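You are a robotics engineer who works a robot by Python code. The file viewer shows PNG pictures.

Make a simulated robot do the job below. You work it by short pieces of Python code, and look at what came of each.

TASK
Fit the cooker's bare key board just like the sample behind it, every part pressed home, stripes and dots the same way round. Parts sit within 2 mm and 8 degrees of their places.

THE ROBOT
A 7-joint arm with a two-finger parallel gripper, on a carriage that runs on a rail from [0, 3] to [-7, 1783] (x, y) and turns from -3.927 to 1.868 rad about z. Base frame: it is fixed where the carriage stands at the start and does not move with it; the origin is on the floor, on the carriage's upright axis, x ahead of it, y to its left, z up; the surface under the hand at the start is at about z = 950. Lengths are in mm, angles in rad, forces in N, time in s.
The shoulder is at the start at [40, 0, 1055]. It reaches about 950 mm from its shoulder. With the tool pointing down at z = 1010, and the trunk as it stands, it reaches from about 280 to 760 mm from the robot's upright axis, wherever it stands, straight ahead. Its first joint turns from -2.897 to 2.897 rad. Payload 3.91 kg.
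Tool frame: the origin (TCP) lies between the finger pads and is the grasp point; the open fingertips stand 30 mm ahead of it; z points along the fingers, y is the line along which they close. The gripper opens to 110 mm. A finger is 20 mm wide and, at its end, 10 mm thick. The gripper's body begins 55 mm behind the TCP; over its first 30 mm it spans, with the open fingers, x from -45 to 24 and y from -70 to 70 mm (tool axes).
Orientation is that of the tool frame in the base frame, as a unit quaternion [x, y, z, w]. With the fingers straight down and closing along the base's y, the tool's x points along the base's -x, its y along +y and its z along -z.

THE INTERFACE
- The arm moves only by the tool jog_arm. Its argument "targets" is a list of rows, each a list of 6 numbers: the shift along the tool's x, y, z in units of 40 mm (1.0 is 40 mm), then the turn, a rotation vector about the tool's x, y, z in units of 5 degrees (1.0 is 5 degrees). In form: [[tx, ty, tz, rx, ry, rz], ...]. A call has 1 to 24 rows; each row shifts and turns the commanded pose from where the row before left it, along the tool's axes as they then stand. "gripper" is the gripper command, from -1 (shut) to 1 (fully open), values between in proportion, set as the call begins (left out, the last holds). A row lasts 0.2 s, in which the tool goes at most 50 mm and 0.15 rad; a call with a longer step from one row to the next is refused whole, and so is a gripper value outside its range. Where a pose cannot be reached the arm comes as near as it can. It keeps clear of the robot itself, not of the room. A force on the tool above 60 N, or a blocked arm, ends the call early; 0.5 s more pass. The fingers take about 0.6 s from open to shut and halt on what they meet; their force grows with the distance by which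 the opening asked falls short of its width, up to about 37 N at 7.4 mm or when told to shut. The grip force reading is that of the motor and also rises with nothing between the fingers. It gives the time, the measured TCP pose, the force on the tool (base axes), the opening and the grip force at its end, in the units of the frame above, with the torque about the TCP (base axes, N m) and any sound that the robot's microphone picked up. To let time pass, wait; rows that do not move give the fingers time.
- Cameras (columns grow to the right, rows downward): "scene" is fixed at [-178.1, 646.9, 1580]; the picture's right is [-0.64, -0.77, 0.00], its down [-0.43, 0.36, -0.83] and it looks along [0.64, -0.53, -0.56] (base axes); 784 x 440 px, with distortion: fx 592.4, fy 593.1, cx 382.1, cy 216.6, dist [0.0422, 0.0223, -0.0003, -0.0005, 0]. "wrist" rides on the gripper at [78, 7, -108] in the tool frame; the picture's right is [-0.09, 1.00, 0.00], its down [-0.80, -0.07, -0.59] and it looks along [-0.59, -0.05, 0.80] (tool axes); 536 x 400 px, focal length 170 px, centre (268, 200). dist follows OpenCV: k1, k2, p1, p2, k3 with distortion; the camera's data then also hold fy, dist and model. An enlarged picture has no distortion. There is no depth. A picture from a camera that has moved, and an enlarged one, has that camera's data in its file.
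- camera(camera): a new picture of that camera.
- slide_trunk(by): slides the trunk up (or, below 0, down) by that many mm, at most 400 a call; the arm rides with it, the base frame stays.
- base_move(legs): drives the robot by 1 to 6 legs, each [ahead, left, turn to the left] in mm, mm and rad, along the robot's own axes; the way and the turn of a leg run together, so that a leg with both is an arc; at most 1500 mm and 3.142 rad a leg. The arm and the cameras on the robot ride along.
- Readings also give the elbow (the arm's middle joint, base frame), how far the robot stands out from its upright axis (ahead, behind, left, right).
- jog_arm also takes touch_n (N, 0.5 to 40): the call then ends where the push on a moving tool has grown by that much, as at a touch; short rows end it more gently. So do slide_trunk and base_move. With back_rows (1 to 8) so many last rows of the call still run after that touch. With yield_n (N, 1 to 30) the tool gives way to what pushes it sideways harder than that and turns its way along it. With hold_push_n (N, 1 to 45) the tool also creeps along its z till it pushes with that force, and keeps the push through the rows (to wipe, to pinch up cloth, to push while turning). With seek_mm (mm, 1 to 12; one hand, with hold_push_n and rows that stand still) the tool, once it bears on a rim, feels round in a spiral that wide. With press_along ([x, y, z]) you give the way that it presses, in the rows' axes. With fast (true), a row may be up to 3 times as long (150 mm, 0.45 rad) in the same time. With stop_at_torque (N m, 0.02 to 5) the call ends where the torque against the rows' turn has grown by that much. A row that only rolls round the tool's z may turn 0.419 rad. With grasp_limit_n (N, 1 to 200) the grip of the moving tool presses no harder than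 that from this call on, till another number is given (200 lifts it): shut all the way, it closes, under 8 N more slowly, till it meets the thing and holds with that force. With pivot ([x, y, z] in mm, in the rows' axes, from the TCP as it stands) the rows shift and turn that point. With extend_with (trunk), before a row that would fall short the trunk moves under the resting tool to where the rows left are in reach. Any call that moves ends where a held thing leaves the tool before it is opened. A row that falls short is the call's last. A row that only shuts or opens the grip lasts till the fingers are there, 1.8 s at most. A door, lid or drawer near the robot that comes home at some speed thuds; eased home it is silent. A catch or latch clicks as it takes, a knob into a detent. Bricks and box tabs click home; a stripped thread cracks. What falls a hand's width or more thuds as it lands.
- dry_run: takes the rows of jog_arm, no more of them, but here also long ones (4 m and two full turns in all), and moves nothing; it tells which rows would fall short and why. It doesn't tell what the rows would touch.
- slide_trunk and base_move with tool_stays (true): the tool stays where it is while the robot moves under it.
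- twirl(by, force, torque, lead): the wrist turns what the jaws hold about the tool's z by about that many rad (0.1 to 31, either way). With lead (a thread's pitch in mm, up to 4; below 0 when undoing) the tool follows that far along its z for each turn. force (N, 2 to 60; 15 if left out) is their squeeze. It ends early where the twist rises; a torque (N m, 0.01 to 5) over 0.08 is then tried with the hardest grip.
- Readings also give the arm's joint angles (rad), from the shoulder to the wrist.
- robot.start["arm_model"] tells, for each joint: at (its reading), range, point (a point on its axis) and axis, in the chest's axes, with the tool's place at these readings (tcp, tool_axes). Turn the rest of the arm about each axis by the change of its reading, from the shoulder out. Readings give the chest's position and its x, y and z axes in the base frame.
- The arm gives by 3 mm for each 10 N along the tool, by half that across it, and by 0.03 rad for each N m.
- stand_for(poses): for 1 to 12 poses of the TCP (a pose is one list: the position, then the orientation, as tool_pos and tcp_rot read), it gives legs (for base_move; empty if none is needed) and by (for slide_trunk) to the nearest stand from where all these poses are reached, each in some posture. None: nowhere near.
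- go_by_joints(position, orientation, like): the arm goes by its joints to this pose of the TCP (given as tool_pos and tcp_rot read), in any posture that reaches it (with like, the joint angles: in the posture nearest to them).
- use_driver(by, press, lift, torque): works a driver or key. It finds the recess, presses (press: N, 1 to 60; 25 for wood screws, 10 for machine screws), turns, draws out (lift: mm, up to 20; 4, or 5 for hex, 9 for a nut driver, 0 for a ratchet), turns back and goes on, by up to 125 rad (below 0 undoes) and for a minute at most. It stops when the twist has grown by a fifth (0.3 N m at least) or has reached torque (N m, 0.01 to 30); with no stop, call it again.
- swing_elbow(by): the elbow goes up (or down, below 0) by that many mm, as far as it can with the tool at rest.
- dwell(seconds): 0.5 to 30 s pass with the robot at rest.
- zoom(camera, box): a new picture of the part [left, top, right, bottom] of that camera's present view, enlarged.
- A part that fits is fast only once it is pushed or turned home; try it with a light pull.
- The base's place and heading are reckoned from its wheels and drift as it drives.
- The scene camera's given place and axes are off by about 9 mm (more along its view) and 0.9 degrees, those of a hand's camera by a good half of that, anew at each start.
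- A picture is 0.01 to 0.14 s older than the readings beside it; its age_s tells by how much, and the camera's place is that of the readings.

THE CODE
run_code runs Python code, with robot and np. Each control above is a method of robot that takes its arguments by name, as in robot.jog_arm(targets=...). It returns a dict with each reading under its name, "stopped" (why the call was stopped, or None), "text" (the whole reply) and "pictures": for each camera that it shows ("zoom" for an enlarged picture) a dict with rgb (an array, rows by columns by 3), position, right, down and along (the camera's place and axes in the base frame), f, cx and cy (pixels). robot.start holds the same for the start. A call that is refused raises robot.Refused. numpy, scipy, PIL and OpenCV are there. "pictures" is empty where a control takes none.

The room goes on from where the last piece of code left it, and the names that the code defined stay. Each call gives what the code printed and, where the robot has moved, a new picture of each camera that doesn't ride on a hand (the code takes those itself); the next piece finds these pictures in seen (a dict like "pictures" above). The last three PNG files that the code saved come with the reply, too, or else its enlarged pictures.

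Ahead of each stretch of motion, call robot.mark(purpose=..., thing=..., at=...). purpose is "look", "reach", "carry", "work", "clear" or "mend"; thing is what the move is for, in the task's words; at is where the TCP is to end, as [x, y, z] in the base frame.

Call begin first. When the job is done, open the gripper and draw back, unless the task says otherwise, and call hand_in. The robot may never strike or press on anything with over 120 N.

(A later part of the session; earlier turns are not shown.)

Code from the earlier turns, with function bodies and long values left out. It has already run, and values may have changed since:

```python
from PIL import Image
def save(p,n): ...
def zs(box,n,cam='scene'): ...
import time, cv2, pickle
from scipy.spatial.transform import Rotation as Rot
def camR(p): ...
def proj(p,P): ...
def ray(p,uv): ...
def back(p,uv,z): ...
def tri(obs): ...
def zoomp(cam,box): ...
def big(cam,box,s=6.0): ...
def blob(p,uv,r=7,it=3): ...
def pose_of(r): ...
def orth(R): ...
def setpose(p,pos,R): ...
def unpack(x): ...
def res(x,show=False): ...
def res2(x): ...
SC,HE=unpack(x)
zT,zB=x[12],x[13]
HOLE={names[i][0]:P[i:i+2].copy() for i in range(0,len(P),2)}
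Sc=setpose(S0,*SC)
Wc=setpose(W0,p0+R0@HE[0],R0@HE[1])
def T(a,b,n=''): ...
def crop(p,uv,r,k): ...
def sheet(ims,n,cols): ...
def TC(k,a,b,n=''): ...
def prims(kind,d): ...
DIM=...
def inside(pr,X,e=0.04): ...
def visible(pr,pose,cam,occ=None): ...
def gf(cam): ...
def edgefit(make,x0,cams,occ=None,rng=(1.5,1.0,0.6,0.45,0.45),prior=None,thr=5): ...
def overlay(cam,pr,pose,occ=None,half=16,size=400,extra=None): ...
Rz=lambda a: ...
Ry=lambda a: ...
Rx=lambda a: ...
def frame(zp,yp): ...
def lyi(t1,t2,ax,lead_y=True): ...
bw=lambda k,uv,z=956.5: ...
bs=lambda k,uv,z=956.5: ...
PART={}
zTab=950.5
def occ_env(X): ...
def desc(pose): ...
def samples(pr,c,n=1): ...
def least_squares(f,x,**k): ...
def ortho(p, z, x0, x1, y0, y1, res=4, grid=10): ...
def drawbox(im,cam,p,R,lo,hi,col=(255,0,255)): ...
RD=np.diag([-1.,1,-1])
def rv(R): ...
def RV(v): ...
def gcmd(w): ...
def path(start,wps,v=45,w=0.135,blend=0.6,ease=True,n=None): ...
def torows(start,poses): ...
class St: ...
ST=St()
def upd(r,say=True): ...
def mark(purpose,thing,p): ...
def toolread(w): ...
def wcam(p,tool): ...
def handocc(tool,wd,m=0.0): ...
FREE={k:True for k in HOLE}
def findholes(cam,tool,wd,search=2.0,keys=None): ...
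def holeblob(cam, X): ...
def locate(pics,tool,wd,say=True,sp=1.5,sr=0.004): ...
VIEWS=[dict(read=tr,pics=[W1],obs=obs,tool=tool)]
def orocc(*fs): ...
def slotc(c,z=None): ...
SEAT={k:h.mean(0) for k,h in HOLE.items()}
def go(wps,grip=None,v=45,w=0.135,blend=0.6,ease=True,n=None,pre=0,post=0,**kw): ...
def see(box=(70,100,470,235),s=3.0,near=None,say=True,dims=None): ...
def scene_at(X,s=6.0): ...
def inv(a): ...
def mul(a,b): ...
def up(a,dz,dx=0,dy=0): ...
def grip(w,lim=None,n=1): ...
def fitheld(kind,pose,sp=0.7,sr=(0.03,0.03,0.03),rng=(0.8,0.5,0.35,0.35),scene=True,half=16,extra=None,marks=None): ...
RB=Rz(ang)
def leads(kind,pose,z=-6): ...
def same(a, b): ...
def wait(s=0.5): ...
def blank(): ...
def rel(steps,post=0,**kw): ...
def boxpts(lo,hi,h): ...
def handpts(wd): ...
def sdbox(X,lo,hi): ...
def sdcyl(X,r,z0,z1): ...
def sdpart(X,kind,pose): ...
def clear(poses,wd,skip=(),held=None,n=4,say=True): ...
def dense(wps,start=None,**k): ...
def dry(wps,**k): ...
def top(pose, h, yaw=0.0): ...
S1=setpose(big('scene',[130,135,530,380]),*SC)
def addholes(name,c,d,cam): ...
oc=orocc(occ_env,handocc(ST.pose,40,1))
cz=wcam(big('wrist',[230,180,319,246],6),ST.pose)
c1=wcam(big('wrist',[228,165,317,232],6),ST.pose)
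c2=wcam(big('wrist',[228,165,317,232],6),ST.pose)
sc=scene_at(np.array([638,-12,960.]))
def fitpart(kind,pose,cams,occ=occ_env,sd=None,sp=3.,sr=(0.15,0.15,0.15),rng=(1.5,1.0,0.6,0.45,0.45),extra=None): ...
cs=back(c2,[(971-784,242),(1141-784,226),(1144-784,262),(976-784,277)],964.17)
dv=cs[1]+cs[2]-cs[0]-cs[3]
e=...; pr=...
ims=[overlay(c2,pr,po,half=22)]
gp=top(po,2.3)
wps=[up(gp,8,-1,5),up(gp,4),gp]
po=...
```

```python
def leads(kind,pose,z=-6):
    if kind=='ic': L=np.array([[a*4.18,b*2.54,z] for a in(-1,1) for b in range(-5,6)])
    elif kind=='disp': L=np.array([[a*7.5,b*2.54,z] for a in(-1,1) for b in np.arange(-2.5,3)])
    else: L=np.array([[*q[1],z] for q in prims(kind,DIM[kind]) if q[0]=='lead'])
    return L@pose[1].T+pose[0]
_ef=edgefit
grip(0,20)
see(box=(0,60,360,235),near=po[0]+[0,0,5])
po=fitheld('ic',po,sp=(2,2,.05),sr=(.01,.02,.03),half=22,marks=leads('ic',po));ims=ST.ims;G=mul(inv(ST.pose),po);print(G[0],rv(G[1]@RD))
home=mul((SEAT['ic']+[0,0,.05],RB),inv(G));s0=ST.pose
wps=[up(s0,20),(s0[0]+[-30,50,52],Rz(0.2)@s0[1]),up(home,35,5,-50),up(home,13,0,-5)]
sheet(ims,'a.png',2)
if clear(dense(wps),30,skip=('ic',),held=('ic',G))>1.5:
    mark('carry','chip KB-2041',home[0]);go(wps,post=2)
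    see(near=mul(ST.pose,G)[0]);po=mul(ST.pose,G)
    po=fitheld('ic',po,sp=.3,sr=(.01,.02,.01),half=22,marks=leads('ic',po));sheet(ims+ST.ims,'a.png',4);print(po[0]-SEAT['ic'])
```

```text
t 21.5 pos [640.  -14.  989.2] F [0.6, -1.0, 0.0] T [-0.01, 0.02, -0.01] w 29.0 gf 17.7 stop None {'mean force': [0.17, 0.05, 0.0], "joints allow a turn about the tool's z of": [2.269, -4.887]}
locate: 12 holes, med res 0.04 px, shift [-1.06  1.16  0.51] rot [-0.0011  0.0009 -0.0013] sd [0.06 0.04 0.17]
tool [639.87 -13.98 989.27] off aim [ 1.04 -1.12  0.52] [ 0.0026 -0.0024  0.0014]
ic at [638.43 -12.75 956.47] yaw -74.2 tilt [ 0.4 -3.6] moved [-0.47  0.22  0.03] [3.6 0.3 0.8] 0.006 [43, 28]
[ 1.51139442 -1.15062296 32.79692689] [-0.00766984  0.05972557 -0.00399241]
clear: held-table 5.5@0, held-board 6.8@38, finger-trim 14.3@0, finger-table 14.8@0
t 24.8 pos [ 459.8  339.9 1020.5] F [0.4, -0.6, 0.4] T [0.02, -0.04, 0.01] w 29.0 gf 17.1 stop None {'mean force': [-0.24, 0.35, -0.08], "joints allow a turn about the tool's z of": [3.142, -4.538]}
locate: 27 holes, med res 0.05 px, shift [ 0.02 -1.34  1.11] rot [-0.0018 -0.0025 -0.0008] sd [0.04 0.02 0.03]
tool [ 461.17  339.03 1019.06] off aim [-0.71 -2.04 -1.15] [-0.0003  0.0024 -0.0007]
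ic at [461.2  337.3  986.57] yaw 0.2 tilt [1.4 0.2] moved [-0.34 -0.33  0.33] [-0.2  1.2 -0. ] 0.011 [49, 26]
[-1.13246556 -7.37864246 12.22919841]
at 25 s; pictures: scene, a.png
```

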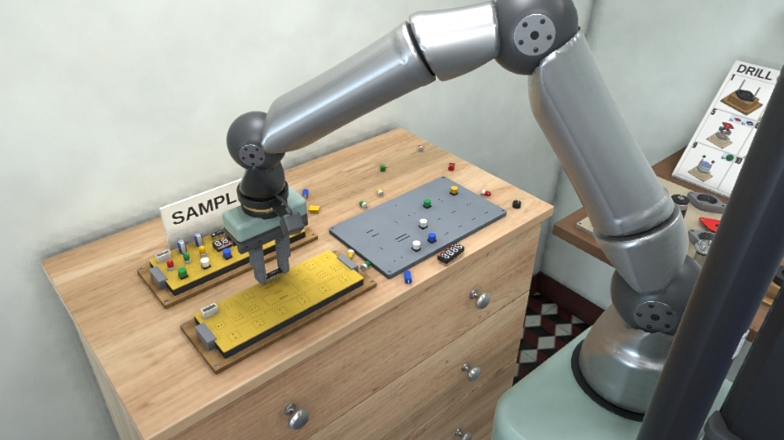

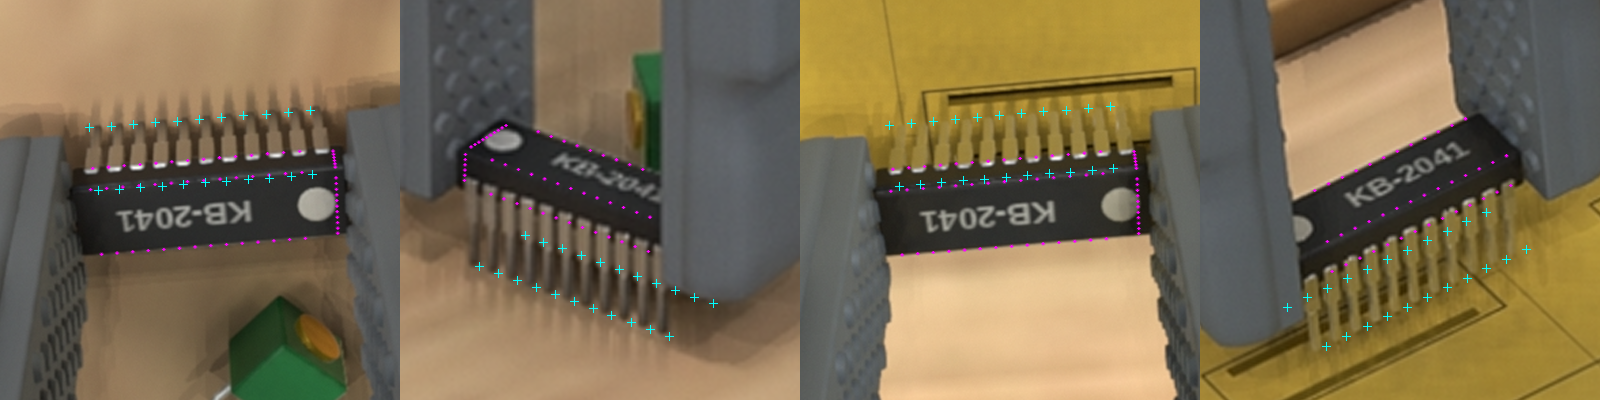

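```python
Gi=(np.array([1.3,0.05,32.8]),RD.copy());po=mul(ST.pose,Gi);Tn=inv(ST.pose)
po=fitheld('ic',po,sp=.3,sr=(.003,.02,.003),rng=(.5,.35,.35),half=22,extra=lambda p:[(mul(Tn,p)[0][1]-0.05)/.05]);G=mul(Tn,po);print(G[0],rv(G[1]@RD))
pr=prims('ic',DIM['ic']);L=leads('ic',po,-5.9)[:11]
sheet([overlay(c,pr,up(po,-3),lambda X:np.ones(X.shape[:-1],bool),half=17,size=800,extra=L) for c in ST.fc],'a.png',2)
```

```text
ic at [461.77 338.83 986.4 ] yaw 0.0 tilt [-4.6  0.5] moved [0.02 0.   0.16] [-0.1 -1.4  0.1] 0.003 [39, 37]
[ 1.27323929  0.05000642 32.63848003] [ 0.00084938 -0.02368093 -0.00133588]
at 25 s; pictures: a.png
```

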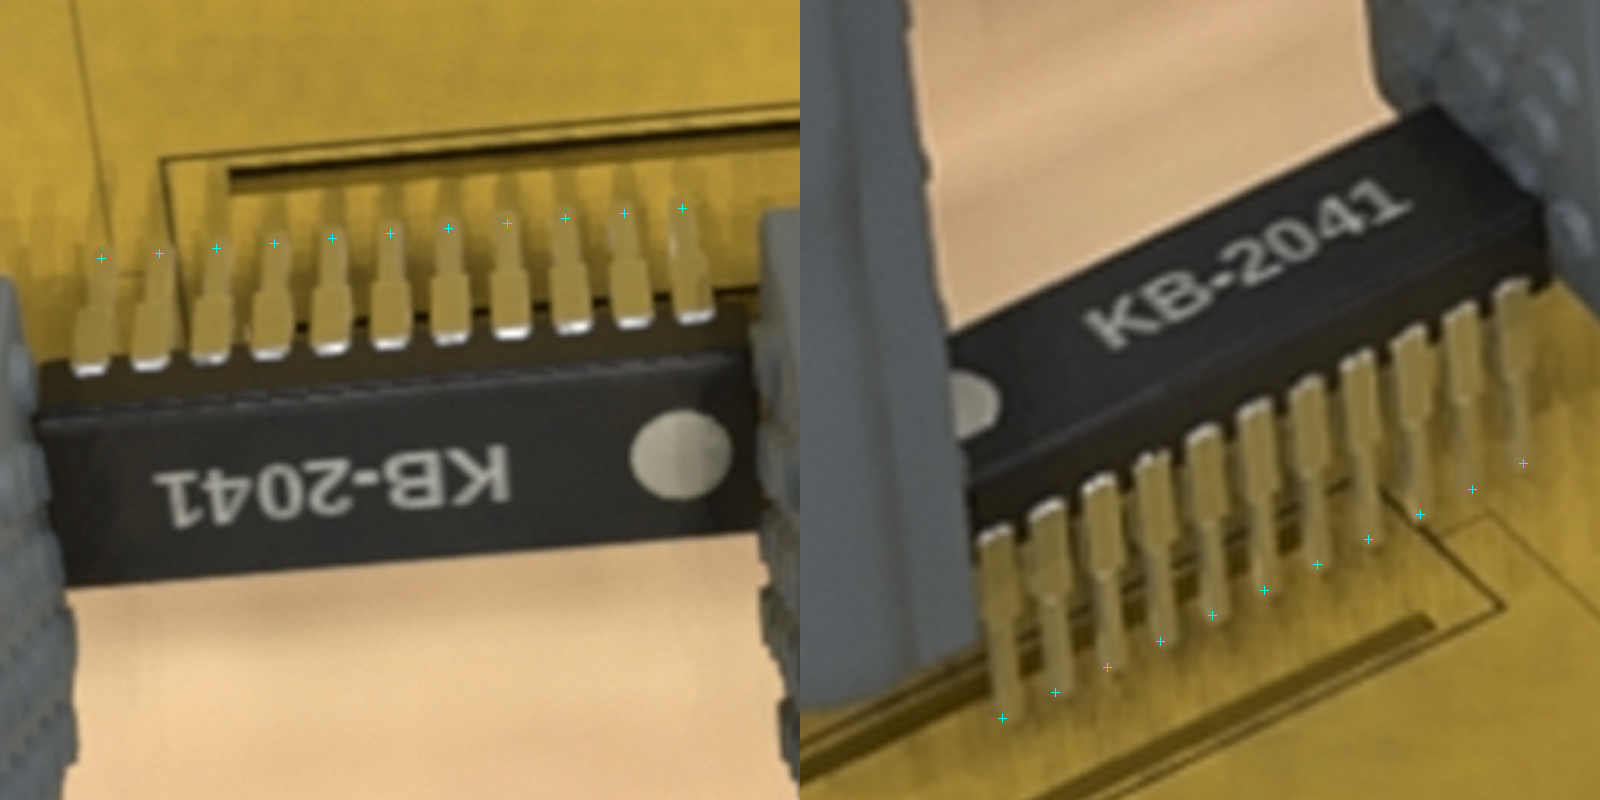

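```python
def cropat(cam,ctr,half,size):
    pxmm=cam['f']/((ctr-cam['position'])@cam['along']);r=int(half*pxmm);return crop(cam,proj(cam,ctr),r,size/(2*r))
qs=[cropat(c,up(po,-3)[0]+po[1]@[0,0,5.],17,800) for c in ST.fc]
for a,b,n in [((103,245),(727,459),'tip-'),((682,195),(208,715),'tip+'),((90,371),(712,284),'top-'),((695,318),(196,532),'top+'),((98,307),(719,369),'sh-'),((688,256),(203,622),'sh+')]:
    X,e=tri([(qs[0],a),(qs[1],b)]);print(n,np.round(mul(Tn,(X,np.eye(3)))[0],2),round(e[0],2))
blank()
```

```text
tip- [  6.6  -12.26  37.17] 0.11
tip+ [ 6.27 12.77 37.78] 0.15
top- [  5.89 -12.53  27.75] 0.09
top+ [ 6.11 12.42 27.54] 0.04
sh- [  6.38 -12.31  32.16] 0.01
sh+ [ 6.2  12.57 32.56] 0.04
at 25 s; pictures: z.png
```

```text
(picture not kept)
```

```python
G=(np.array([1.45,0.15,32.7]),RD.copy());home=mul((SEAT['ic']+[0,0,.05],RB),inv(G))
go([up(home,7.6)],v=8,w=0.04,post=2)
see(near=mul(ST.pose,G)[0]);po=mul(ST.pose,G);print(desc(po),po[0]-SEAT['ic'])
L=np.vstack([leads('ic',po,-5.9)[:11]])
sheet([overlay(c,pr,up(po,-3),handocc(ST.pose,29),half=18,size=600,extra=L) for c in (ST.cams[1],scene_at(po[0]))],'a.png',2)
```

```text
t 25.8 pos [ 465.   344.3 1016.3] F [0.2, -0.1, 0.4] T [0.01, -0.01, 0.0] w 29.0 gf 17.4 stop None {'mean force': [-0.42, -0.18, -0.55], "joints allow a turn about the tool's z of": [3.142, -4.363]}
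locate: 29 holes, med res 0.04 px, shift [ 0.4  -1.52  0.88] rot [-0.0031 -0.0015 -0.0011] sd [0.04 0.02 0.03]
tool [ 465.19  345.83 1015.19] off aim [1.41 1.3  0.49] [-0.0012 -0.0029  0.0017]
at [463.83 345.94 982.48] yaw 0.3 tilt [-0.2  0.1] [1.5013961  1.25875982 8.14043154]
at 26 s; pictures: scene, a.png
```

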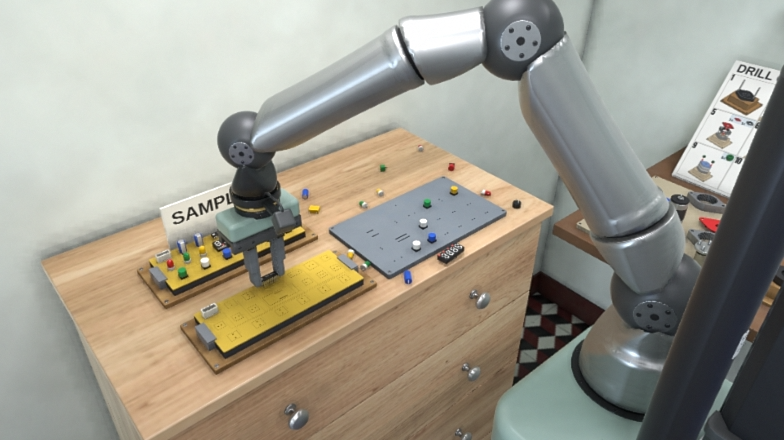

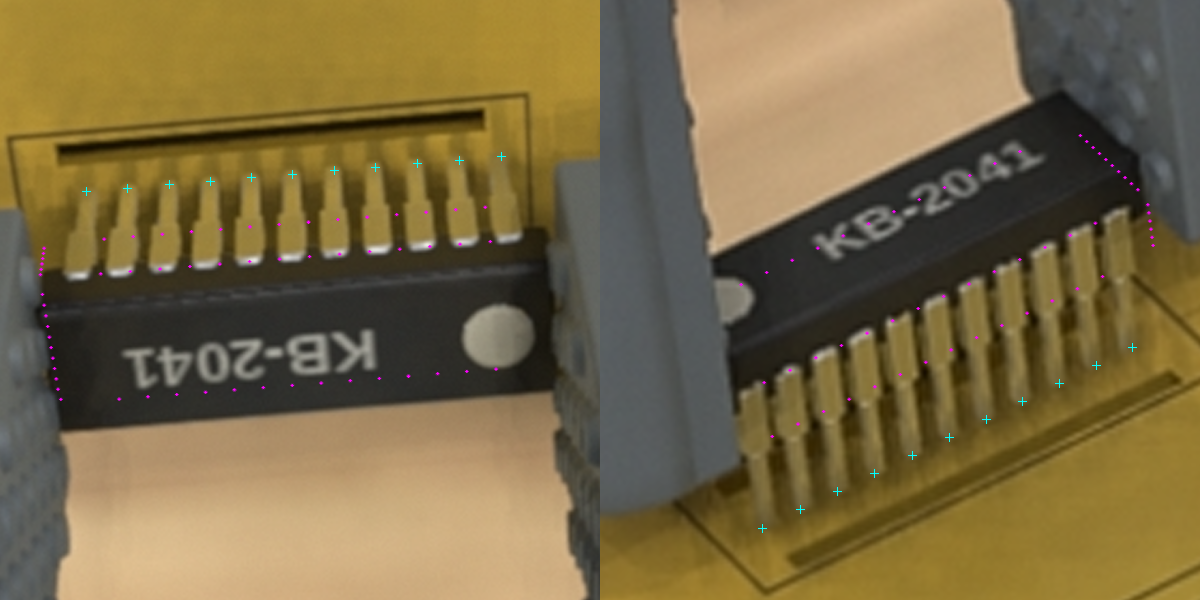

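```python
np.set_printoptions(suppress=True,linewidth=200)
AM=robot.start['arm_model']
def fk(q,J=False):
    R=np.eye(3);t=np.zeros(3);ax=[];pt=[]
    for a,p,q0,qi in zip(AM['axis'],AM['point'],AM['at'],q):
        a=np.array(a)/np.linalg.norm(a);p=np.array(p);ax.append(R@a);pt.append(R@p+t);Ri=RV(a*(qi-q0));t=t+R@(p-Ri@p);R=R@Ri
    p=R@np.array(AM['tcp'])+t;Rt=R@orth(np.array(AM['tool_axes']).T);off=np.array([0,0,1055.1])
    if J: return (p+off,Rt),np.array([np.r_[np.cross(a,p-c),a] for a,c in zip(ax,pt)]).T,np.array(pt)+off
    return p+off,Rt
for v in VIEWS[1:]:
    f=fk(v['q']);print('tool',np.round(v['tool'][0],1),'offaim',np.round(v['tool'][0]-v['aim'][0],2),np.round(rv(v['tool'][1]@v['aim'][1].T)*1e3,1),'read-vis',np.round(v['read'][0]-v['tool'][0],1),'fk-vis',np.round(f[0]-v['tool'][0],1),np.round(rv(f[1]@v['tool'][1].T)*1e3,1),v['q'])
```

```text
tool [397.4 143.  996. ] offaim [0.65 2.21 2.06] [-0.1 -0.  -0.4] read-vis [-0.2  1.6 -0.6] fk-vis [-0.3 -0.2 -1.8] [-1.5  3.  -0.4] [-0.12, 0.175, 0.283, 2.175, -0.068, 0.803, 0.447]
tool [396.7 141.  993.4] offaim [-0.1   0.17 -0.51] [-0.2  0.4  0.4] read-vis [ 0.2  0.8 -1.4] fk-vis [-0.3 -0.4 -0.5] [-1.2  0.8 -0.8] [-0.117, 0.173, 0.281, 2.182, -0.068, 0.796, 0.442]
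tool [396.4 140.7 993.2] offaim [-0.37 -0.06 -0.68] [-0.1  0.1  0.3] read-vis [ 0.4  1.  -1.2] fk-vis [-0.  -0.2 -0.3] [-1.3  1.  -0.7] [-0.117, 0.173, 0.281, 2.182, -0.068, 0.796, 0.442]
tool [ 461.7  445.2 1017.2] offaim [2.05 0.84 1.08] [ 1.3 -1.8 -2.1] read-vis [ 0.2  2.7 -1.6] fk-vis [ 1.1  0.1 -0.3] [-1.7  1.8 -1.5] [-0.609, 0.7, 0.337, 1.293, -0.232, 1.187, 0.96]
tool [ 459.7  443.1 1014.3] offaim [ 0.03 -1.29 -0.38] [ 0.1 -1.  -2.4] read-vis [ 2.   1.6 -1.7] fk-vis [ 0.4  0.1 -0.4] [-1.8 -0.3 -0.3] [-0.609, 0.693, 0.335, 1.314, -0.232, 1.173, 0.962]
tool [ 459.7  443.1 1014.2] offaim [ 0.05 -1.27 -0.43] [-0.5 -1.1 -2.4] read-vis [ 2.   1.7 -1.6] fk-vis [0.8 0.5 0.3] [ 0.3 -1.4 -0.7] [-0.609, 0.693, 0.335, 1.312, -0.232, 1.173, 0.962]
tool [ 459.6  443.6 1013.6] offaim [-0.04 -0.72 -0.33] [ 0.1 -3.  -2.5] read-vis [ 1.   0.7 -1.7] fk-vis [ 0.3  0.5 -0.3] [-2.5  0.6  1.2] [-0.611, 0.695, 0.335, 1.312, -0.234, 1.173, 0.963]
tool [ 459.5  444.8 1011.1] offaim [-0.1   0.49  1.89] [ 1.5 -1.8  5.2] read-vis [ 0.9  1.6 -0.8] fk-vis [-0.1  1.2 -0.2] [ 0.2  1.  -0.6] [-0.613, 0.698, 0.335, 1.314, -0.234, 1.164, 0.962]
tool [ 459.7  445.1 1007.1] offaim [-0.22  0.42  1.02] [-0.4  4.   0.2] read-vis [ 0.7  1.1 -1.3] fk-vis [1.  1.  0.1] [-0.5 -1.  -0.7] [-0.613, 0.705, 0.333, 1.312, -0.234, 1.161, 0.96]
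tool [ 459.7  445.  1007.1] offaim [-0.03 -0.03 -3.39] [ 0.6 -0.3  0.2] read-vis [ 0.7  1.1 -1.3] fk-vis [ 1.2 -0.2 -0. ] [-1.4 -1.  -2.1] [-0.611, 0.703, 0.333, 1.316, -0.234, 1.159, 0.96]
tool [ 459.7  445.  1007.1] offaim [ 0.01 -0.02 -1.29] [-0.   0.3  0.1] read-vis [ 0.7  1.2 -1.3] fk-vis [ 0.4 -0.3 -0.7] [-1.8  1.5 -2.5] [-0.611, 0.703, 0.333, 1.318, -0.232, 1.159, 0.96]
tool [ 617.3   81.2 1006.1] offaim [-2.2  -1.26  1.37] [-3.   0.2  0.7] read-vis [ 1.4 -0.8 -1.9] fk-vis [ 0.6 -0.9 -0.2] [-1.1  0.7 -1.8] [-0.141, 0.607, -0.002, 1.45, -0.003, 1.086, 1.435]
tool [633.5  18.3 997.5] offaim [ 0.63  3.22 -0.44] [2.3 5.9 0.4] read-vis [ 1.2 -3.1 -0.6] fk-vis [ 0.1 -1.1 -1.6] [ 0.4  2.3 -0.2] [-0.045, 0.648, -0.026, 1.408, 0.021, 1.094, 1.361]
tool [633.3  18.  997.4] offaim [ 0.39  2.98 -0.57] [1.4 5.1 0.7] read-vis [ 1.4 -2.8 -0.3] fk-vis [ 0.7 -0.  -0.2] [-0.4  0.1  0.4] [-0.047, 0.646, -0.026, 1.408, 0.019, 1.093, 1.363]
tool [640.  -14.  989.2] offaim [ 1.14 -1.19  0.41] [ 3.  -2.2  1.6] read-vis [ 1.  -1.1 -0.5] fk-vis [-0.  -0.4 -0.8] [-0.5  2.3 -1.7] [0.01, 0.668, -0.023, 1.395, 0.019, 1.079, 1.264]
tool [639.9 -14.  989.3] offaim [ 1.04 -1.12  0.52] [ 2.6 -2.4  1.4] read-vis [ 1.1 -1.2 -0.5] fk-vis [ 0.1 -0.5 -0.9] [-0.2  2.5 -1.6] [0.01, 0.668, -0.023, 1.395, 0.019, 1.079, 1.264]
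tool [ 461.2  339.  1019.1] offaim [-0.71 -2.04 -1.15] [-0.3  2.4 -0.7] read-vis [-0.   1.3 -1.1] fk-vis [0.6 0.3 0.1] [-0.8 -0.3 -0.6] [-0.44, 0.489, 0.342, 1.644, -0.241, 1.009, 0.869]
tool [ 465.2  345.8 1015.2] offaim [1.41 1.3  0.49] [-1.2 -2.9  1.7] read-vis [-0.4  1.5 -0.9] fk-vis [-0.  -0.1 -0.4] [-2.   1.5 -0.5] [-0.428, 0.532, 0.356, 1.59, -0.208, 1.058, 0.836]
at 26 s; pictures: none, as the robot has not moved
```

```python
ST.cmd=(ST.pose[0]-np.array([0.78,-0.12,0.3]),RV([0.0,0.001,-0.0005])@ST.aim[1])
def send(poses,pre=0,post=0,grip=None,**kw):
    rows=[[0.]*6]*pre+torows(ST.cmd,poses)+[[0.]*6]*post
    if grip is not None: kw['gripper']=gcmd(grip)
    for i in range(0,len(rows),24):
        r=upd(robot.jog_arm(targets=rows[i:i+24],**kw))
        if r['stopped']: break
    if r['stopped']: ST.cmd=None;ST.pose=fk(r['joint angles'])
    else: ST.cmd=poses[-1];ST.pose=poses[-1]
    return r
def go(wps,grip=None,v=45,w=0.135,blend=0.6,ease=True,n=None,pre=0,post=0,lag=0.0,**kw):
    wps=list(wps);ST.aim=wps[-1]
    if lag:
        u=(wps[-1][0]-(wps[-2] if len(wps)>1 else ST.pose)[0])[:2];u=u/max(np.linalg.norm(u),0.5);wps[-1]=up(wps[-1],0,*(lag*u))
    return send(path(ST.cmd,wps,v,w,blend,ease,n),pre,post,grip,**kw)
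def rel(steps,post=0,**kw):
    P_=[];a=ST.cmd;ps=ST.pose
    for s_ in steps: a=(a[0]+np.array(s_,float),a[1]);P_.append(a)
    ST.aim=(ps[0]+np.sum(steps,0),ps[1]);return send(P_,0,post,**kw)
_see=see
def see(*a,**k):
    t=_see(*a,**k)
    if ST.cmd is None: ST.cmd=t;print('command re-based')
    else: print('   actual-cmd',np.round(t[0]-ST.cmd[0],2),np.round(rv(t[1]@ST.cmd[1].T)*1e3,1))
    VIEWS[-1]['cmd']=ST.cmd;return t
go([up(home,7.0)],lag=0.6,post=2)
see();po=mul(ST.pose,G);print(desc(po),po[0]-SEAT['ic']);blank()
```

```text
t 26.5 pos [ 465.   343.7 1012.8] F [-1.4, 0.0, -0.2] T [0.04, 0.04, -0.01] w 29.0 gf 17.5 stop None {'mean force': [-0.79, -0.11, 0.58], "joints allow a turn about the tool's z of": [3.142, -4.363]}
locate: 26 holes, med res 0.05 px, shift [-0.73 -1.16  1.72] rot [-0.001  -0.0021 -0.0011] sd [0.04 0.03 0.03]
tool [ 464.37  343.48 1014.37] off aim [ 0.59 -1.06  0.28] [-0.0017 -0.0027  0.0012]
   actual-cmd [ 1.03 -0.65  0.28] [-1.7 -2.7  1.2]
at [463.   343.56 981.67] yaw 0.3 tilt [-0.2  0.1] [ 0.67247899 -1.11387193  7.32831719]
at 27 s; pictures: scene, z.png
```

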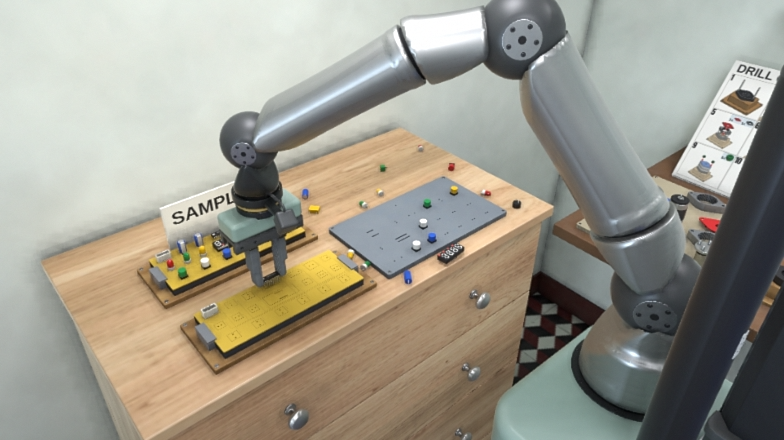

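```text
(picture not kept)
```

```python
mark('work','chip KB-2041',home[0])
rel([(-0.8,1.3,-0.3)],post=1)
see();po=mul(ST.pose,G);print(desc(po),po[0]-SEAT['ic'])
def seek(push=14,mm=2,along=None,n=2,**kw):
    if along is not None: kw['press_along']=[float(u) for u in ST.pose[1].T@np.array(along,float)]
    r=upd(robot.jog_arm(targets=[[0.]*6]*n,hold_push_n=push,seek_mm=mm,**kw));ST.cmd=None;ST.pose=fk(r['joint angles']);return r
r=seek(14,2);print(r['text'])
see(near=SEAT['ic']);po=mul(ST.pose,G);print(desc(po),po[0]-SEAT['ic'])
sheet([overlay(c,pr,po,handocc(ST.pose,29),half=18,size=500) for c in (ST.cams[1],scene_at(po[0]))],'a.png',2)
```

```text
t 27.2 pos [ 463.5  345.3 1012.6] F [1.4, -1.1, 0.7] T [-0.02, -0.06, 0.01] w 29.0 gf 17.4 stop None {"joints allow a turn about the tool's z of": [3.142, -4.363]}
locate: 26 holes, med res 0.04 px, shift [-0.64 -1.17  1.77] rot [-0.0018 -0.0015 -0.0009] sd [0.03 0.03 0.03]
tool [ 464.17  345.11 1013.42] off aim [ 0.6   0.33 -0.65] [-0.0008 -0.0032 -0.0005]
   actual-cmd [ 1.63 -0.31 -0.37] [-2.6 -5.9  0.7]
at [462.91 345.17 980.71] yaw 0.3 tilt [-0.3  0.1] [0.58139343 0.4949727  6.37301817]
t 30.2 pos [ 465.6  346.6 1007.4] F [-1.9, -2.7, 0.9] T [-0.07, -0.01, 0.01] w 29.0 gf 17.5 stop stopped in row 2: it sank and bears again, or is held from two sides; the commanded pose is now the measured one {'mean force': [0.84, -1.26, 7.4], "joints allow a turn about the tool's z of": [3.142, -4.363], 'the tool went since the first touch': [-0.3, -0.4, -5.2], 'heard': 'snap', 'stopped in row 2': 'it sank and bears again, or is held from two sides; the commanded pose is now the measured one'}
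clock: 30.2
tool_pos: [464.9, 346.7, 1005.9]
tcp_rot: [-0.003, 1.0, 0.0, 0.003]
ft_force: [-1.9, -2.7, 0.9]
mean force: [0.84, -1.26, 7.4]
torque: [-0.07, -0.01, 0.01]
gripper_width: 29.0
finger_force: 17.5
joint angles: [-0.431, 0.536, 0.351, 1.607, -0.213, 1.03, 0.84]
elbow: [238.4, 106.8, 1360.9]
joints allow a turn about the tool's z of: [3.142, -4.363]
the tool went since the first touch: [-0.3, -0.4, -5.2]
trunk travel left (down, up): [-500.0, 90.0]
robot x, y, heading: [-0.7, -1.3, 0.001]
stands out: [520.0, 209.0, 1994.0, 209.0]
chest position: [1.0, 0.1, 1055.5]
chest axes: [[1.0, 0.0, 0.0001], [0.0, 1.0, 0.0002], [-0.0001, -0.0002, 1.0]]
heard: snap
stopped in row 2: it sank and bears again, or is held from two sides; the commanded pose is now the measured one
locate: 28 holes, med res 0.04 px, shift [-0.63 -1.71  2.27] rot [-0.0021 -0.0016 -0.0012] sd [0.03 0.02 0.03]
tool [ 463.77  345.   1006.35] off aim [ 0.21  0.22 -7.72] [ 0.0017 -0.005   0.0007]
command re-based
at [462.57 345.14 973.64] yaw 0.4 tilt [-0.4  0. ] [ 0.24340797  0.46007337 -0.70167733]
at 30 s; pictures: scene, a.png
```

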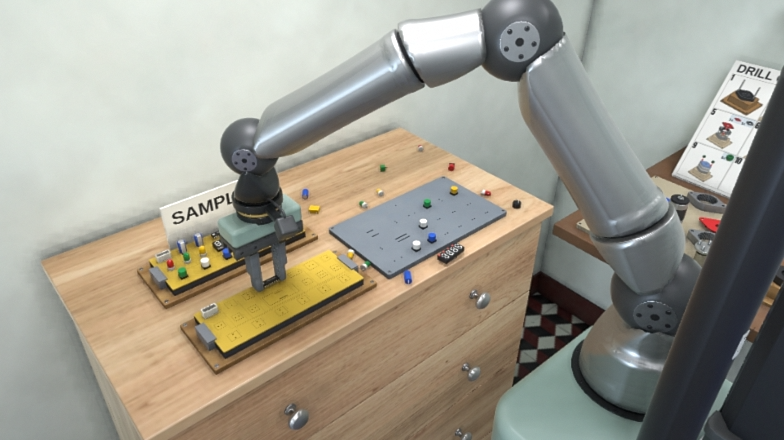

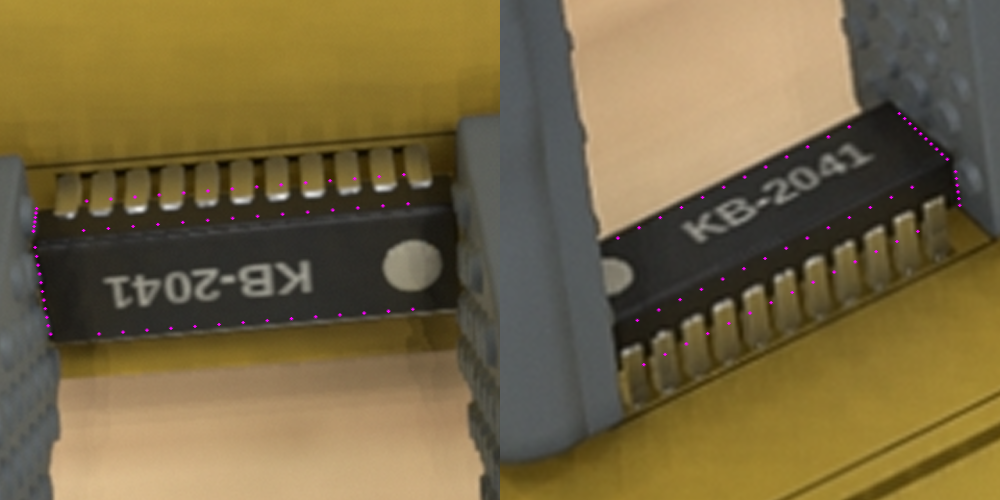

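```python
PART['ic'][1]=(SEAT['ic']+[0,0,.05],RB);ST.done=['conn','ic']
def lying(pose,alpha,side=1,Bs=1.0,cl=0.7,dyaw=0.,lat=0.):
    # tool pose on a lying part. alpha: angle between the fingers and the leads. side +1: camera toward the part's top
    t,R=pose;a=Rz(dyaw)@R[:,2];c=np.cross([0,0,1.],a);c/=np.linalg.norm(c);u=np.cross(a,c);al=np.radians(alpha)
    z=-np.cos(al)*a-np.sin(al)*u;e=np.sin(al)*a-np.cos(al)*u
    A=t+(Bs+20*np.sin(al))*a+lat*c;A=A+u*(zTab+cl-A[2])/u[2];x=side*e
    return (A-10*e-30*z,np.c_[x,np.cross(z,x),z])
def seatfor(G_,seat,flip=False): return mul((seat+[0,0,.05],RB@Rz(np.pi*flip)),inv(G_))
def az(v): return np.degrees(np.arctan2(v[1],v[0]))
def drylong(wps,start=None):
    r=robot.dry_run(targets=torows(start or ST.cmd,wps));return r['text'].replace('\n',' | ')[:330]
# capacitors: part x points up as they lie, so the stripe is at part -x
for k in('capA','capB'):
    t,R=PART[k][1];a=R[:,2].copy();a[2]=0;a/=np.linalg.norm(a);t=np.r_[t[:2],956.55];PART[k][1]=(t,frame(a,np.cross(a,[0,0,1.])));print(k,PART[k][1][1][:,0])
for k,seat in(('capA','cap2'),('capB','cap1')):
    for side in(1,-1):
        for al in(35,42,50,58):
            gp=lying(PART[k][1],al,side);Gc=mul(inv(gp),PART[k][1]);hm=seatfor(Gc,SEAT[seat])
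            print(k,side,al,'place z-dir',hm[1][:,2].round(2));clear([gp],19,skip=(k,'table'),n=3);clear([hm],18,skip=(k,),n=4)
```

```text
capA [0. 0. 1.]
capB [0. 0. 1.]
capA 1 35 place z-dir [-0.57 -0.   -0.82]
clear: cam-sboard -16.5@0, cam-sholder -5.3@0, cam-s_B6 -2.4@0
clear: finger-board 1.1@0, finger-ic 4.5@0, finger-holder 14.8@0, finger-table 24.9@0
capA 1 42 place z-dir [-0.67 -0.   -0.74]
clear: cam-s_B6 -4.3@0, cam-sboard -0.3@0, cam-sholder 12.9@0
clear: finger-board 1.1@0, finger-ic 4.5@0, finger-holder 14.8@0, finger-table 24.9@0
capA 1 50 place z-dir [-0.77 -0.   -0.64]
clear: cam-s_B6 7.4@0, cam-sboard 19.6@0, body-sign 20.9@0
clear: finger-board 1.1@0, finger-ic 4.5@0, finger-holder 14.8@0, wrist-sign 20.3@0
capA 1 58 place z-dir [-0.85 -0.   -0.53]
clear: body-sign 21.2@0, cam-s_B6 26.7@0, finger-film 28.6@0
clear: finger-board 1.0@0, finger-ic 4.5@0, wrist-sign 7.1@0, body-s_B2 11.7@0
capA -1 35 place z-dir [-0.57 -0.   -0.82]
clear: body-sclamp 4.0@0, body-s_L6 6.7@0, body-sboard 6.7@0
clear: cam-sign -1.5@0, finger-board 1.1@0, finger-ic 4.5@0, finger-holder 14.8@0
capA -1 42 place z-dir [-0.67 -0.   -0.74]
clear: body-s_L6 14.5@0, body-sclamp 16.4@0, body-s_trim 17.0@0
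clear: cam-sign -2.5@0, finger-board 1.1@0, finger-ic 4.5@0, finger-holder 14.8@0
capA -1 50 place z-dir [-0.77 -0.   -0.64]
clear: body-sign 20.9@0, finger-film 25.9@0, body-s_L6 26.4@0
clear: cam-sign -2.5@0, cam-s_cap2 -1.9@0, finger-board 1.1@0, finger-ic 4.5@0
capA -1 58 place z-dir [-0.85 -0.   -0.53]
clear: body-sign 21.2@0, finger-film 28.6@0, finger-sholder 36.1@0
clear: cam-sboard -4.1@0, cam-sign -2.5@0, cam-s_cap2 0.3@0, finger-board 1.0@0
capB 1 35 place z-dir [-0.57 -0.   -0.82]
clear: cam-tray -5.9@0, finger-tray -2.1@0, body-bbtn 14.3@0
clear: finger-board 1.1@0, finger-conn 1.4@0, finger-holder 14.8@0, finger-table 24.9@0
capB 1 42 place z-dir [-0.67 -0.   -0.74]
clear: finger-tray -1.8@0, cam-tray 13.1@0, finger-wbtn2 20.7@0
clear: finger-board 1.1@0, finger-conn 1.4@0, finger-holder 14.8@0, finger-table 24.9@0
capB 1 50 place z-dir [-0.77 -0.   -0.64]
clear: finger-tray -1.9@0, finger-wbtn2 27.0@0, cam-wbtn1 28.4@0
clear: finger-board 1.1@0, finger-conn 1.4@0, finger-holder 14.8@0, wrist-sign 20.4@0
capB 1 58 place z-dir [-0.85 -0.   -0.53]
clear: finger-tray -1.9@0, finger-wbtn2 32.6@0, finger-disp 35.8@0
clear: finger-board 1.1@0, finger-conn 1.4@0, wrist-sign 7.2@0, body-s_B2 11.7@0
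capB -1 35 place z-dir [-0.57 -0.   -0.82]
clear: finger-tray -2.1@0, body-bbtn 14.3@0, finger-wbtn2 14.6@0
clear: cam-sign -1.4@0, finger-board 1.1@0, finger-conn 1.4@0, finger-holder 14.8@0
capB -1 42 place z-dir [-0.67 -0.   -0.74]
clear: finger-tray -1.8@0, finger-wbtn2 20.7@0, body-wbtn2 23.6@0
clear: cam-sign -2.5@0, finger-board 1.1@0, finger-conn 1.4@0, finger-holder 14.8@0
capB -1 50 place z-dir [-0.77 -0.   -0.64]
clear: finger-tray -1.9@0, finger-wbtn2 27.0@0, finger-disp 33.9@0
clear: cam-sign -2.5@0, cam-s_cap1 -1.9@0, finger-board 1.1@0, cam-s_cap2 1.2@0
capB -1 58 place z-dir [-0.85 -0.   -0.53]
clear: finger-tray -1.9@0, finger-wbtn2 32.6@0, finger-disp 35.8@0
clear: cam-sboard -4.1@0, cam-sign -2.5@0, cam-s_cap1 0.3@0, finger-board 1.1@0
at 30 s; pictures: none, as the robot has not moved
```

```python
def flat(kind,pose,h,pitch=0.,roll=None):
    t,R=pose;a=R[:,2].copy();a[2]=0;a/=np.linalg.norm(a);a=a*np.cos(pitch)+np.array([0,0,np.sin(pitch)])
    return (np.r_[t[:2],h],frame(a,R[:,1] if roll is None else np.cross(a,[0,0,1.])))
DIM['film']=[4.0,9.3,15]
po=flat('film',PART['film'][1],954.5,roll=0)
pr,po,d,e=fitpart('film',po,[Sc],sd=1.0,sp=(2,2,.03),sr=(.05,.002,.002),rng=(1,.6,.4,.4));print(desc(po),d,e)
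ims=[overlay(Sc,pr,po)];PART['film'][1]=po;DIM['film']=list(d)
pr2,po2,d2,e=fitpart('film',(SEAT['film']+[164.72,.69,0.05],RB),[Sc,Wc],sd=1.0,sp=.03,sr=(.002,.002,.002),rng=(.6,.4,.4));print(desc(po2),d2,e)
ims+=[overlay(c,pr2,po2) for c in(Sc,Wc)];sheet(ims,'a.png',3)
gp=lying(po,76);Gf=mul(inv(gp),po);hm=seatfor(Gf,SEAT['film']);
if hm[1][0,2]<0: hm=seatfor(Gf,SEAT['film'],True)
print(gp[1].round(2),hm[1].round(2),Gf[0]);clear([gp],27,skip=('film',));clear([hm],25,skip=('film',))
s0=ST.cmd
mid=(np.array([530,250,1075.]),Rz(1.2)@RD)
print(drylong([up(s0,30),mid,up(gp,40),gp]))
print(drylong([up(s0,30),mid,up(gp,40),gp,up(gp,60),(np.array([520,230,1080.]),Rz(1.0)@RD),(np.array([470,280,1060.]),Ry(-.6)@RD),up(hm,30),hm]))
```

```text
at [611.36 166.56 954.5 ] top-azimuth -48.0 pitch -0.0 roll(y up) -0.1 [ 4.0623117   9.22282691 15.08447525] (0.0020198460324408946, [117])
at [625.25 302.4  974.39] yaw 0.2 tilt [ 0.1 -0. ] [ 3.91776644  9.01677395 14.93200193] (0.0015247331812911647, [93, 79])
[[ 0.65 -0.74 -0.16]
 [-0.72 -0.67  0.18]
 [-0.24  0.   -0.97]] [[ 0.24  0.    0.97]
 [ 0.   -1.    0.  ]
 [ 0.97 -0.   -0.24]] [-10.59773452   0.          31.73618327]
clear: finger-table 0.7@0, finger-capA 22.0@0, finger-sholder 24.1@0, finger-grnA 55.3@0
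clear: finger-board 1.1@0, finger-ic 5.1@0, body-board 11.5@0, finger-holder 14.8@0
every row is in reach
every row is in reach
at 30 s; pictures: scene, a.png
```

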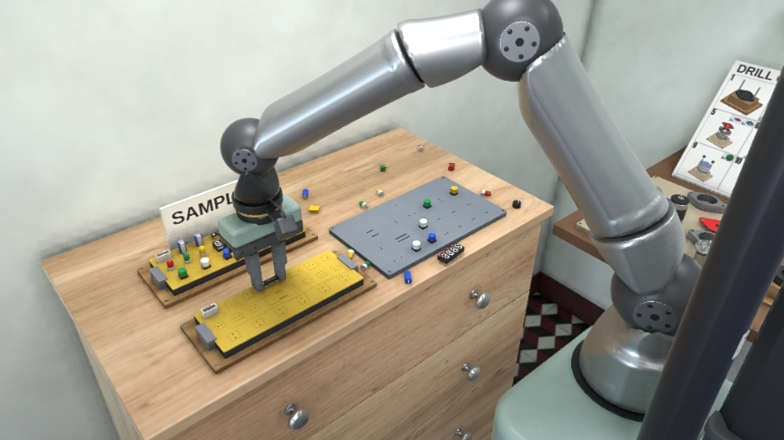

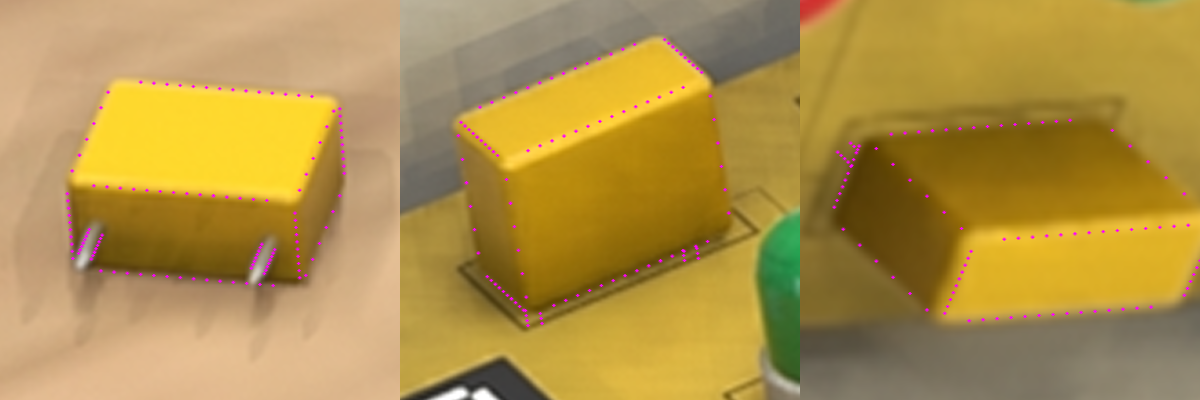

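```python
DIM['film']=[4.05,9.25,15.0]
def along(p,d): return (p[0]-d*p[1][:,2],p[1])
def ok(wps,wd,skip=(),held=None,m=1.5,**k):
    c=clear(dense(wps,ST.cmd,**k),wd,skip=skip,held=held);P_=path(ST.cmd,wps,**k)
    t=robot.dry_run(targets=torows(ST.cmd,P_ if len(P_)<=24 else P_[1::2]+[P_[-1]]))['text'];print(len(P_),'rows;',t.replace('\n',' | ')[:400])
    return c>m and 'every row is in reach' in t
def release(thing,w):
    mark('clear',thing,up(ST.cmd,20)[0]);c=ST.cmd;grip(w);ST.cmd=c
wps=[up(s0,25),(np.array([535,255,1050.]),Rz(1.2)@RD),up(gp,40,-10,10),up(gp,16)]
if ok(wps,35,skip=('ic',)):
    release('chip KB-2041',35);mark('reach','yellow film capacitor',gp[0]);go(wps,post=1)
    see(box=(0,40,536,235),near=po[0]+po[1]@[0,0,5])
    po=fitheld('film',po,sp=(2,2,.05),sr=(.05,.002,.002),rng=(1,.6,.4,.4));sheet(ST.ims+[cv2.resize(ST.cams[0]['rgb'],None,fx=.5,fy=.5)],'a.png',3)
    g=setpose(big('scene',[270,60,400,220],5),*SC);im=g['rgb'].copy();drawbox(im,g,*ST.pose,(-45,-25,-105),(-20,25,-72));Image.fromarray(im).save('b.png');G2=(g,ST.pose)
```

```text
clear: finger-board 7.9@0, finger-film 12.7@59, finger-table 16.7@59, finger-s_L6 20.3@40
20 rows; every row is in reach
t 30.7 pos [ 463.8  345.3 1006.3] F [-0.8, -0.2, 0.8] T [0.01, -0.01, -0.02] w 35.2 gf 0.0 stop None {'mean force': [-0.17, -1.06, 0.13], "joints allow a turn about the tool's z of": [3.142, -4.363]}
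t 35.2 pos [623.  151.  998.2] F [-0.8, 0.2, -0.9] T [-0.01, 0.02, -0.01] w 35.2 gf 0.0 stop None {"joints allow a turn about the tool's z of": [5.411, -1.396]}
locate: 9 holes, med res 0.02 px, shift [2.84 1.44 0.2 ] rot [ 0.0011 -0.0004 -0.0004] sd [0.12 0.06 0.17]
tool [623.69 153.09 997.89] off aim [ 0.3  -0.13 -0.84] [ 0.004  -0.002   0.0012]
   actual-cmd [ 0.3  -0.13 -0.84] [ 4.  -2.   1.2]
film at [610.98 166.71 954.74] top-azimuth -48.1 pitch 0.2 roll(y up) -0.2 moved [-0.38  0.14  0.24] [-0.1 -0.2 -0.1] 0.009 [75, 116]
at 35 s; pictures: scene, b.png
```

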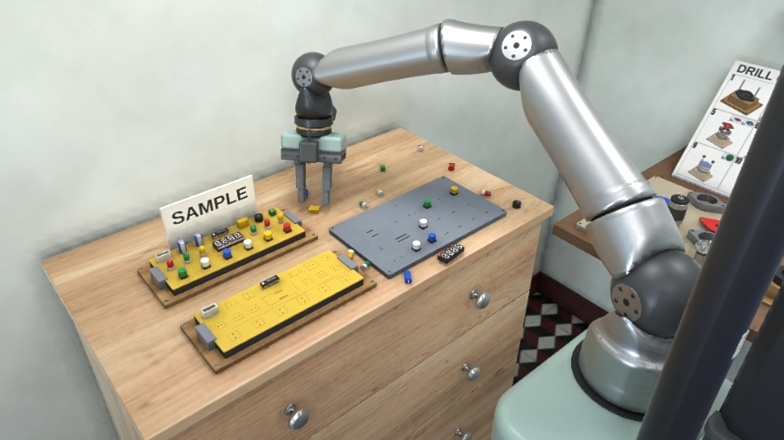

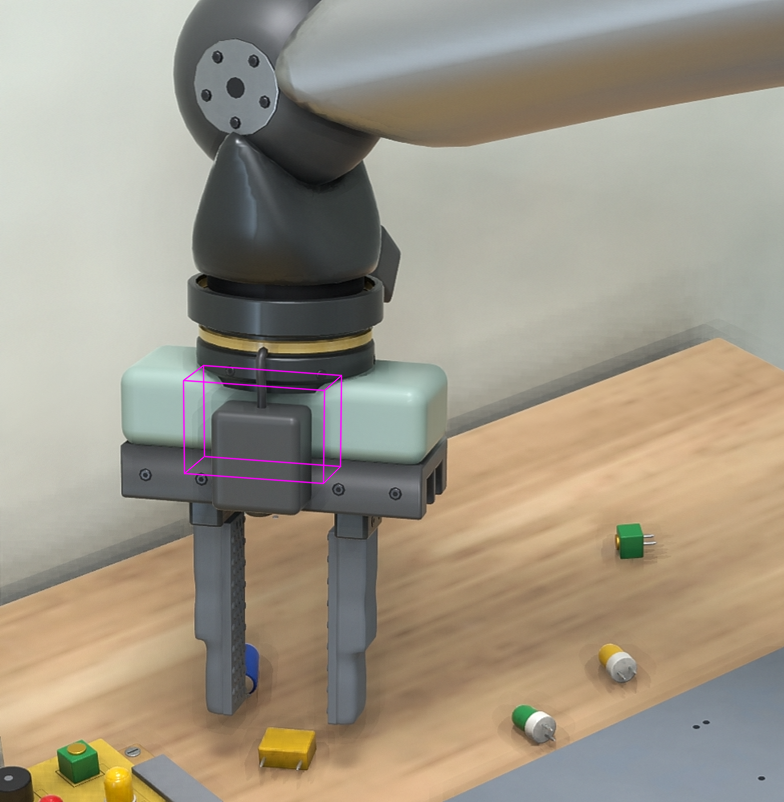

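```python
g,tp=G2
for uv in[(214,507),(306,514),(214,410),(306,416),(262,517)]:
    o=tp[1].T@(g['position']-tp[0]);d=tp[1].T@ray(g,uv);print((o+d*((-45 if uv[0]!=262 else -35)-o[0])/d[0]).round(1))
_hp=handpts
def handpts(wd):
    o=_hp(wd);o['body']=np.vstack([boxpts((-24,-56,-103),(24,56,-55),4),boxpts((-45.5,-17,-97),(-20,17,-58),3),boxpts((-13,wd/2,-55),(13,wd/2+16,-40),3),boxpts((-13,-wd/2-16,-55),(13,-wd/2,-40),3)]);return o
PART['film'][1]=po;zTab=950.6
gp=lying(po,76,Bs=1.3,cl=0.8);Gf=mul(inv(gp),po);hm=seatfor(Gf,SEAT['film'],True);print(hm[1][:,2]);clear([hm],25,skip=('film',),n=5)
go([up(gp,6),gp],v=10,grip=27,post=2)
see(box=(0,40,536,235),near=po[0]+po[1]@[0,0,5]);print(mul(inv(ST.pose),po)[0],Gf[0])
po=fitheld('film',po,sp=(2,2,.05),sr=(.05,.002,.002),rng=(.6,.4,.4));sheet(ST.ims,'a.png',2)
```

```text
[-45.  -14.6 -60.6]
[-45.   18.6 -60.6]
[-45.  -14.2 -95.5]
[-45.   18.6 -95.7]
[-35.    0.1 -55.4]
[ 0.97029491  0.00125517 -0.2419219 ]
clear: finger-board 1.3@0, finger-ic 5.1@0, body-holder 8.1@0, body-board 11.7@0, body-table 12.0@0
t 36.3 pos [624.7 154.4 983. ] F [-0.1, -0.9, -0.5] T [-0.01, 0.03, 0.02] w 26.8 gf 0.1 stop None {'mean force': [0.26, 0.02, 0.15], "joints allow a turn about the tool's z of": [5.411, -1.396]}
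locate: 8 holes, med res 0.01 px, shift [2.7  0.05 1.09] rot [ 0.0024 -0.001  -0.0012] sd [0.13 0.05 0.17]
tool [624.18 153.32 982.37] off aim [ 1.07  0.14 -0.55] [ 0.0064 -0.0002  0.0024]
   actual-cmd [ 1.07  0.14 -0.55] [ 6.4 -0.2  2.4]
[-11.50104106   0.96577982  31.36561048] [-10.91629421   0.          31.69857979]
film at [611.01 166.72 954.78] top-azimuth -48.5 pitch 0.2 roll(y up) -0.2 moved [0.03 0.01 0.03] [-0.  -0.1 -0.3] 0.002 [69, 108]
at 36 s; pictures: scene, a.png
```

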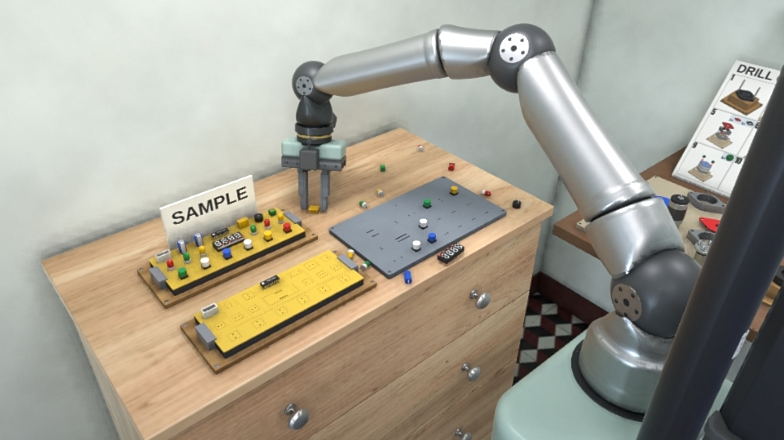

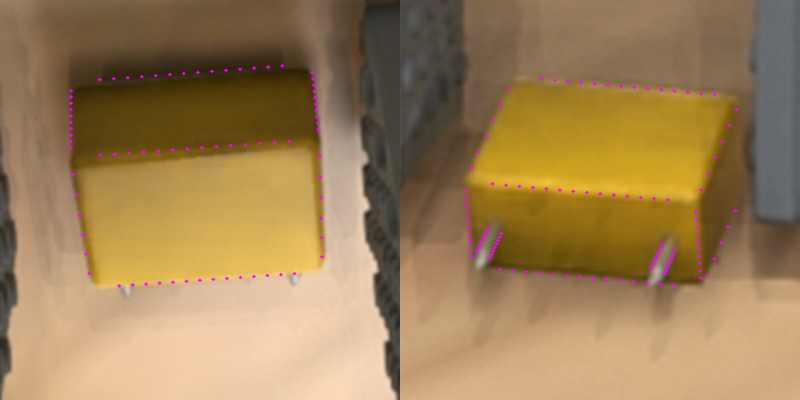

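```python
def split(R):
    z=R[:,2];ax=np.cross([0,0,-1.],z);n=np.linalg.norm(ax);s=ax/max(n,1e-9)*np.arctan2(n,-z[2]);Y=RV(s).T@R@RD.T;return s,np.arctan2(Y[1,0],Y[0,0])
def between(a,b,f,pos=None,ya=0,yb=0,fs=None):
    sa,wa=split(a[1]);sb,wb=split(b[1]);wa+=2*np.pi*ya;wb+=2*np.pi*yb;fs=f if fs is None else fs
    return (np.array(pos,float) if pos is not None else a[0]+(b[0]-a[0])*f,RV(sa+(sb-sa)*fs)@Rz(wa+(wb-wa)*f)@RD)
def centred(tool,hc,sd=.05):
    Tn=inv(tool);return lambda p:[((lambda g:g[0]+g[1]@[0,0,hc])(mul(Tn,p))[1]-0.05)/sd]
def recentre(tool,pose,hc):
    g=mul(inv(tool),pose);g=(g[0]-[0,(g[0]+g[1]@[0,0,hc])[1]-0.05,0],g[1]);return mul(tool,g)
def close(lim=200):
    c=ST.cmd;grip(0,lim);ST.cmd=c
close(30)
see(box=(0,40,536,235),near=po[0]+po[1]@[0,0,5])
po=fitheld('film',recentre(ST.pose,po,7),sp=(.5,.5,.1),sr=(.02,.01,.01),rng=(.6,.4,.4),extra=centred(ST.pose,7));sheet(ST.ims,'a.png',2);ref=ST.cams[1]
G=mul(inv(ST.pose),po);print(G[0],G[1].round(3))
home=seatfor(G,SEAT['film'],True);s0=ST.cmd
wps=[up(s0,25),between(s0,home,.3,(570,195,1045),fs=.2),between(s0,home,.7,(490,255,1055),fs=.62),up(home,36,-4,-10),up(home,13,0,-3)]
print(ok(wps,19,skip=('film',),held=('film',G)))
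```

```text
t 37.1 pos [624.3 153.3 982.5] F [0.1, -0.5, 0.5] T [0.03, -0.02, 0.0] w 18.1 gf 28.7 stop None {'mean force': [0.09, -0.28, 0.07], "joints allow a turn about the tool's z of": [5.411, -1.396]}
locate: 8 holes, med res 0.04 px, shift [2.77 0.01 1.24] rot [ 0.0021 -0.0013 -0.0013] sd [0.13 0.06 0.17]
tool [624.26 153.37 982.61] off aim [ 1.15  0.19 -0.31] [ 0.0061 -0.0006  0.0024]
   actual-cmd [ 1.15  0.19 -0.31] [ 6.1 -0.6  2.4]
film at [611.92 167.39 954.83] top-azimuth -48.8 pitch 0.5 roll(y up) -0.3 moved [ 0.13 -0.02  0.05] [-0.1 -0.3 -0.3] 0.005 [30, 96]
[-11.37771703  -0.09197595  31.48845775] [[-0.251 -0.013  0.968]
 [ 0.001  1.     0.014]
 [-0.968  0.005 -0.251]]
clear: held-table 6.5@0, held-board 6.8@128, finger-table 6.9@0, finger-ic 13.0@128
43 rows; every row is in reach
True
at 37 s; pictures: scene, a.png
```

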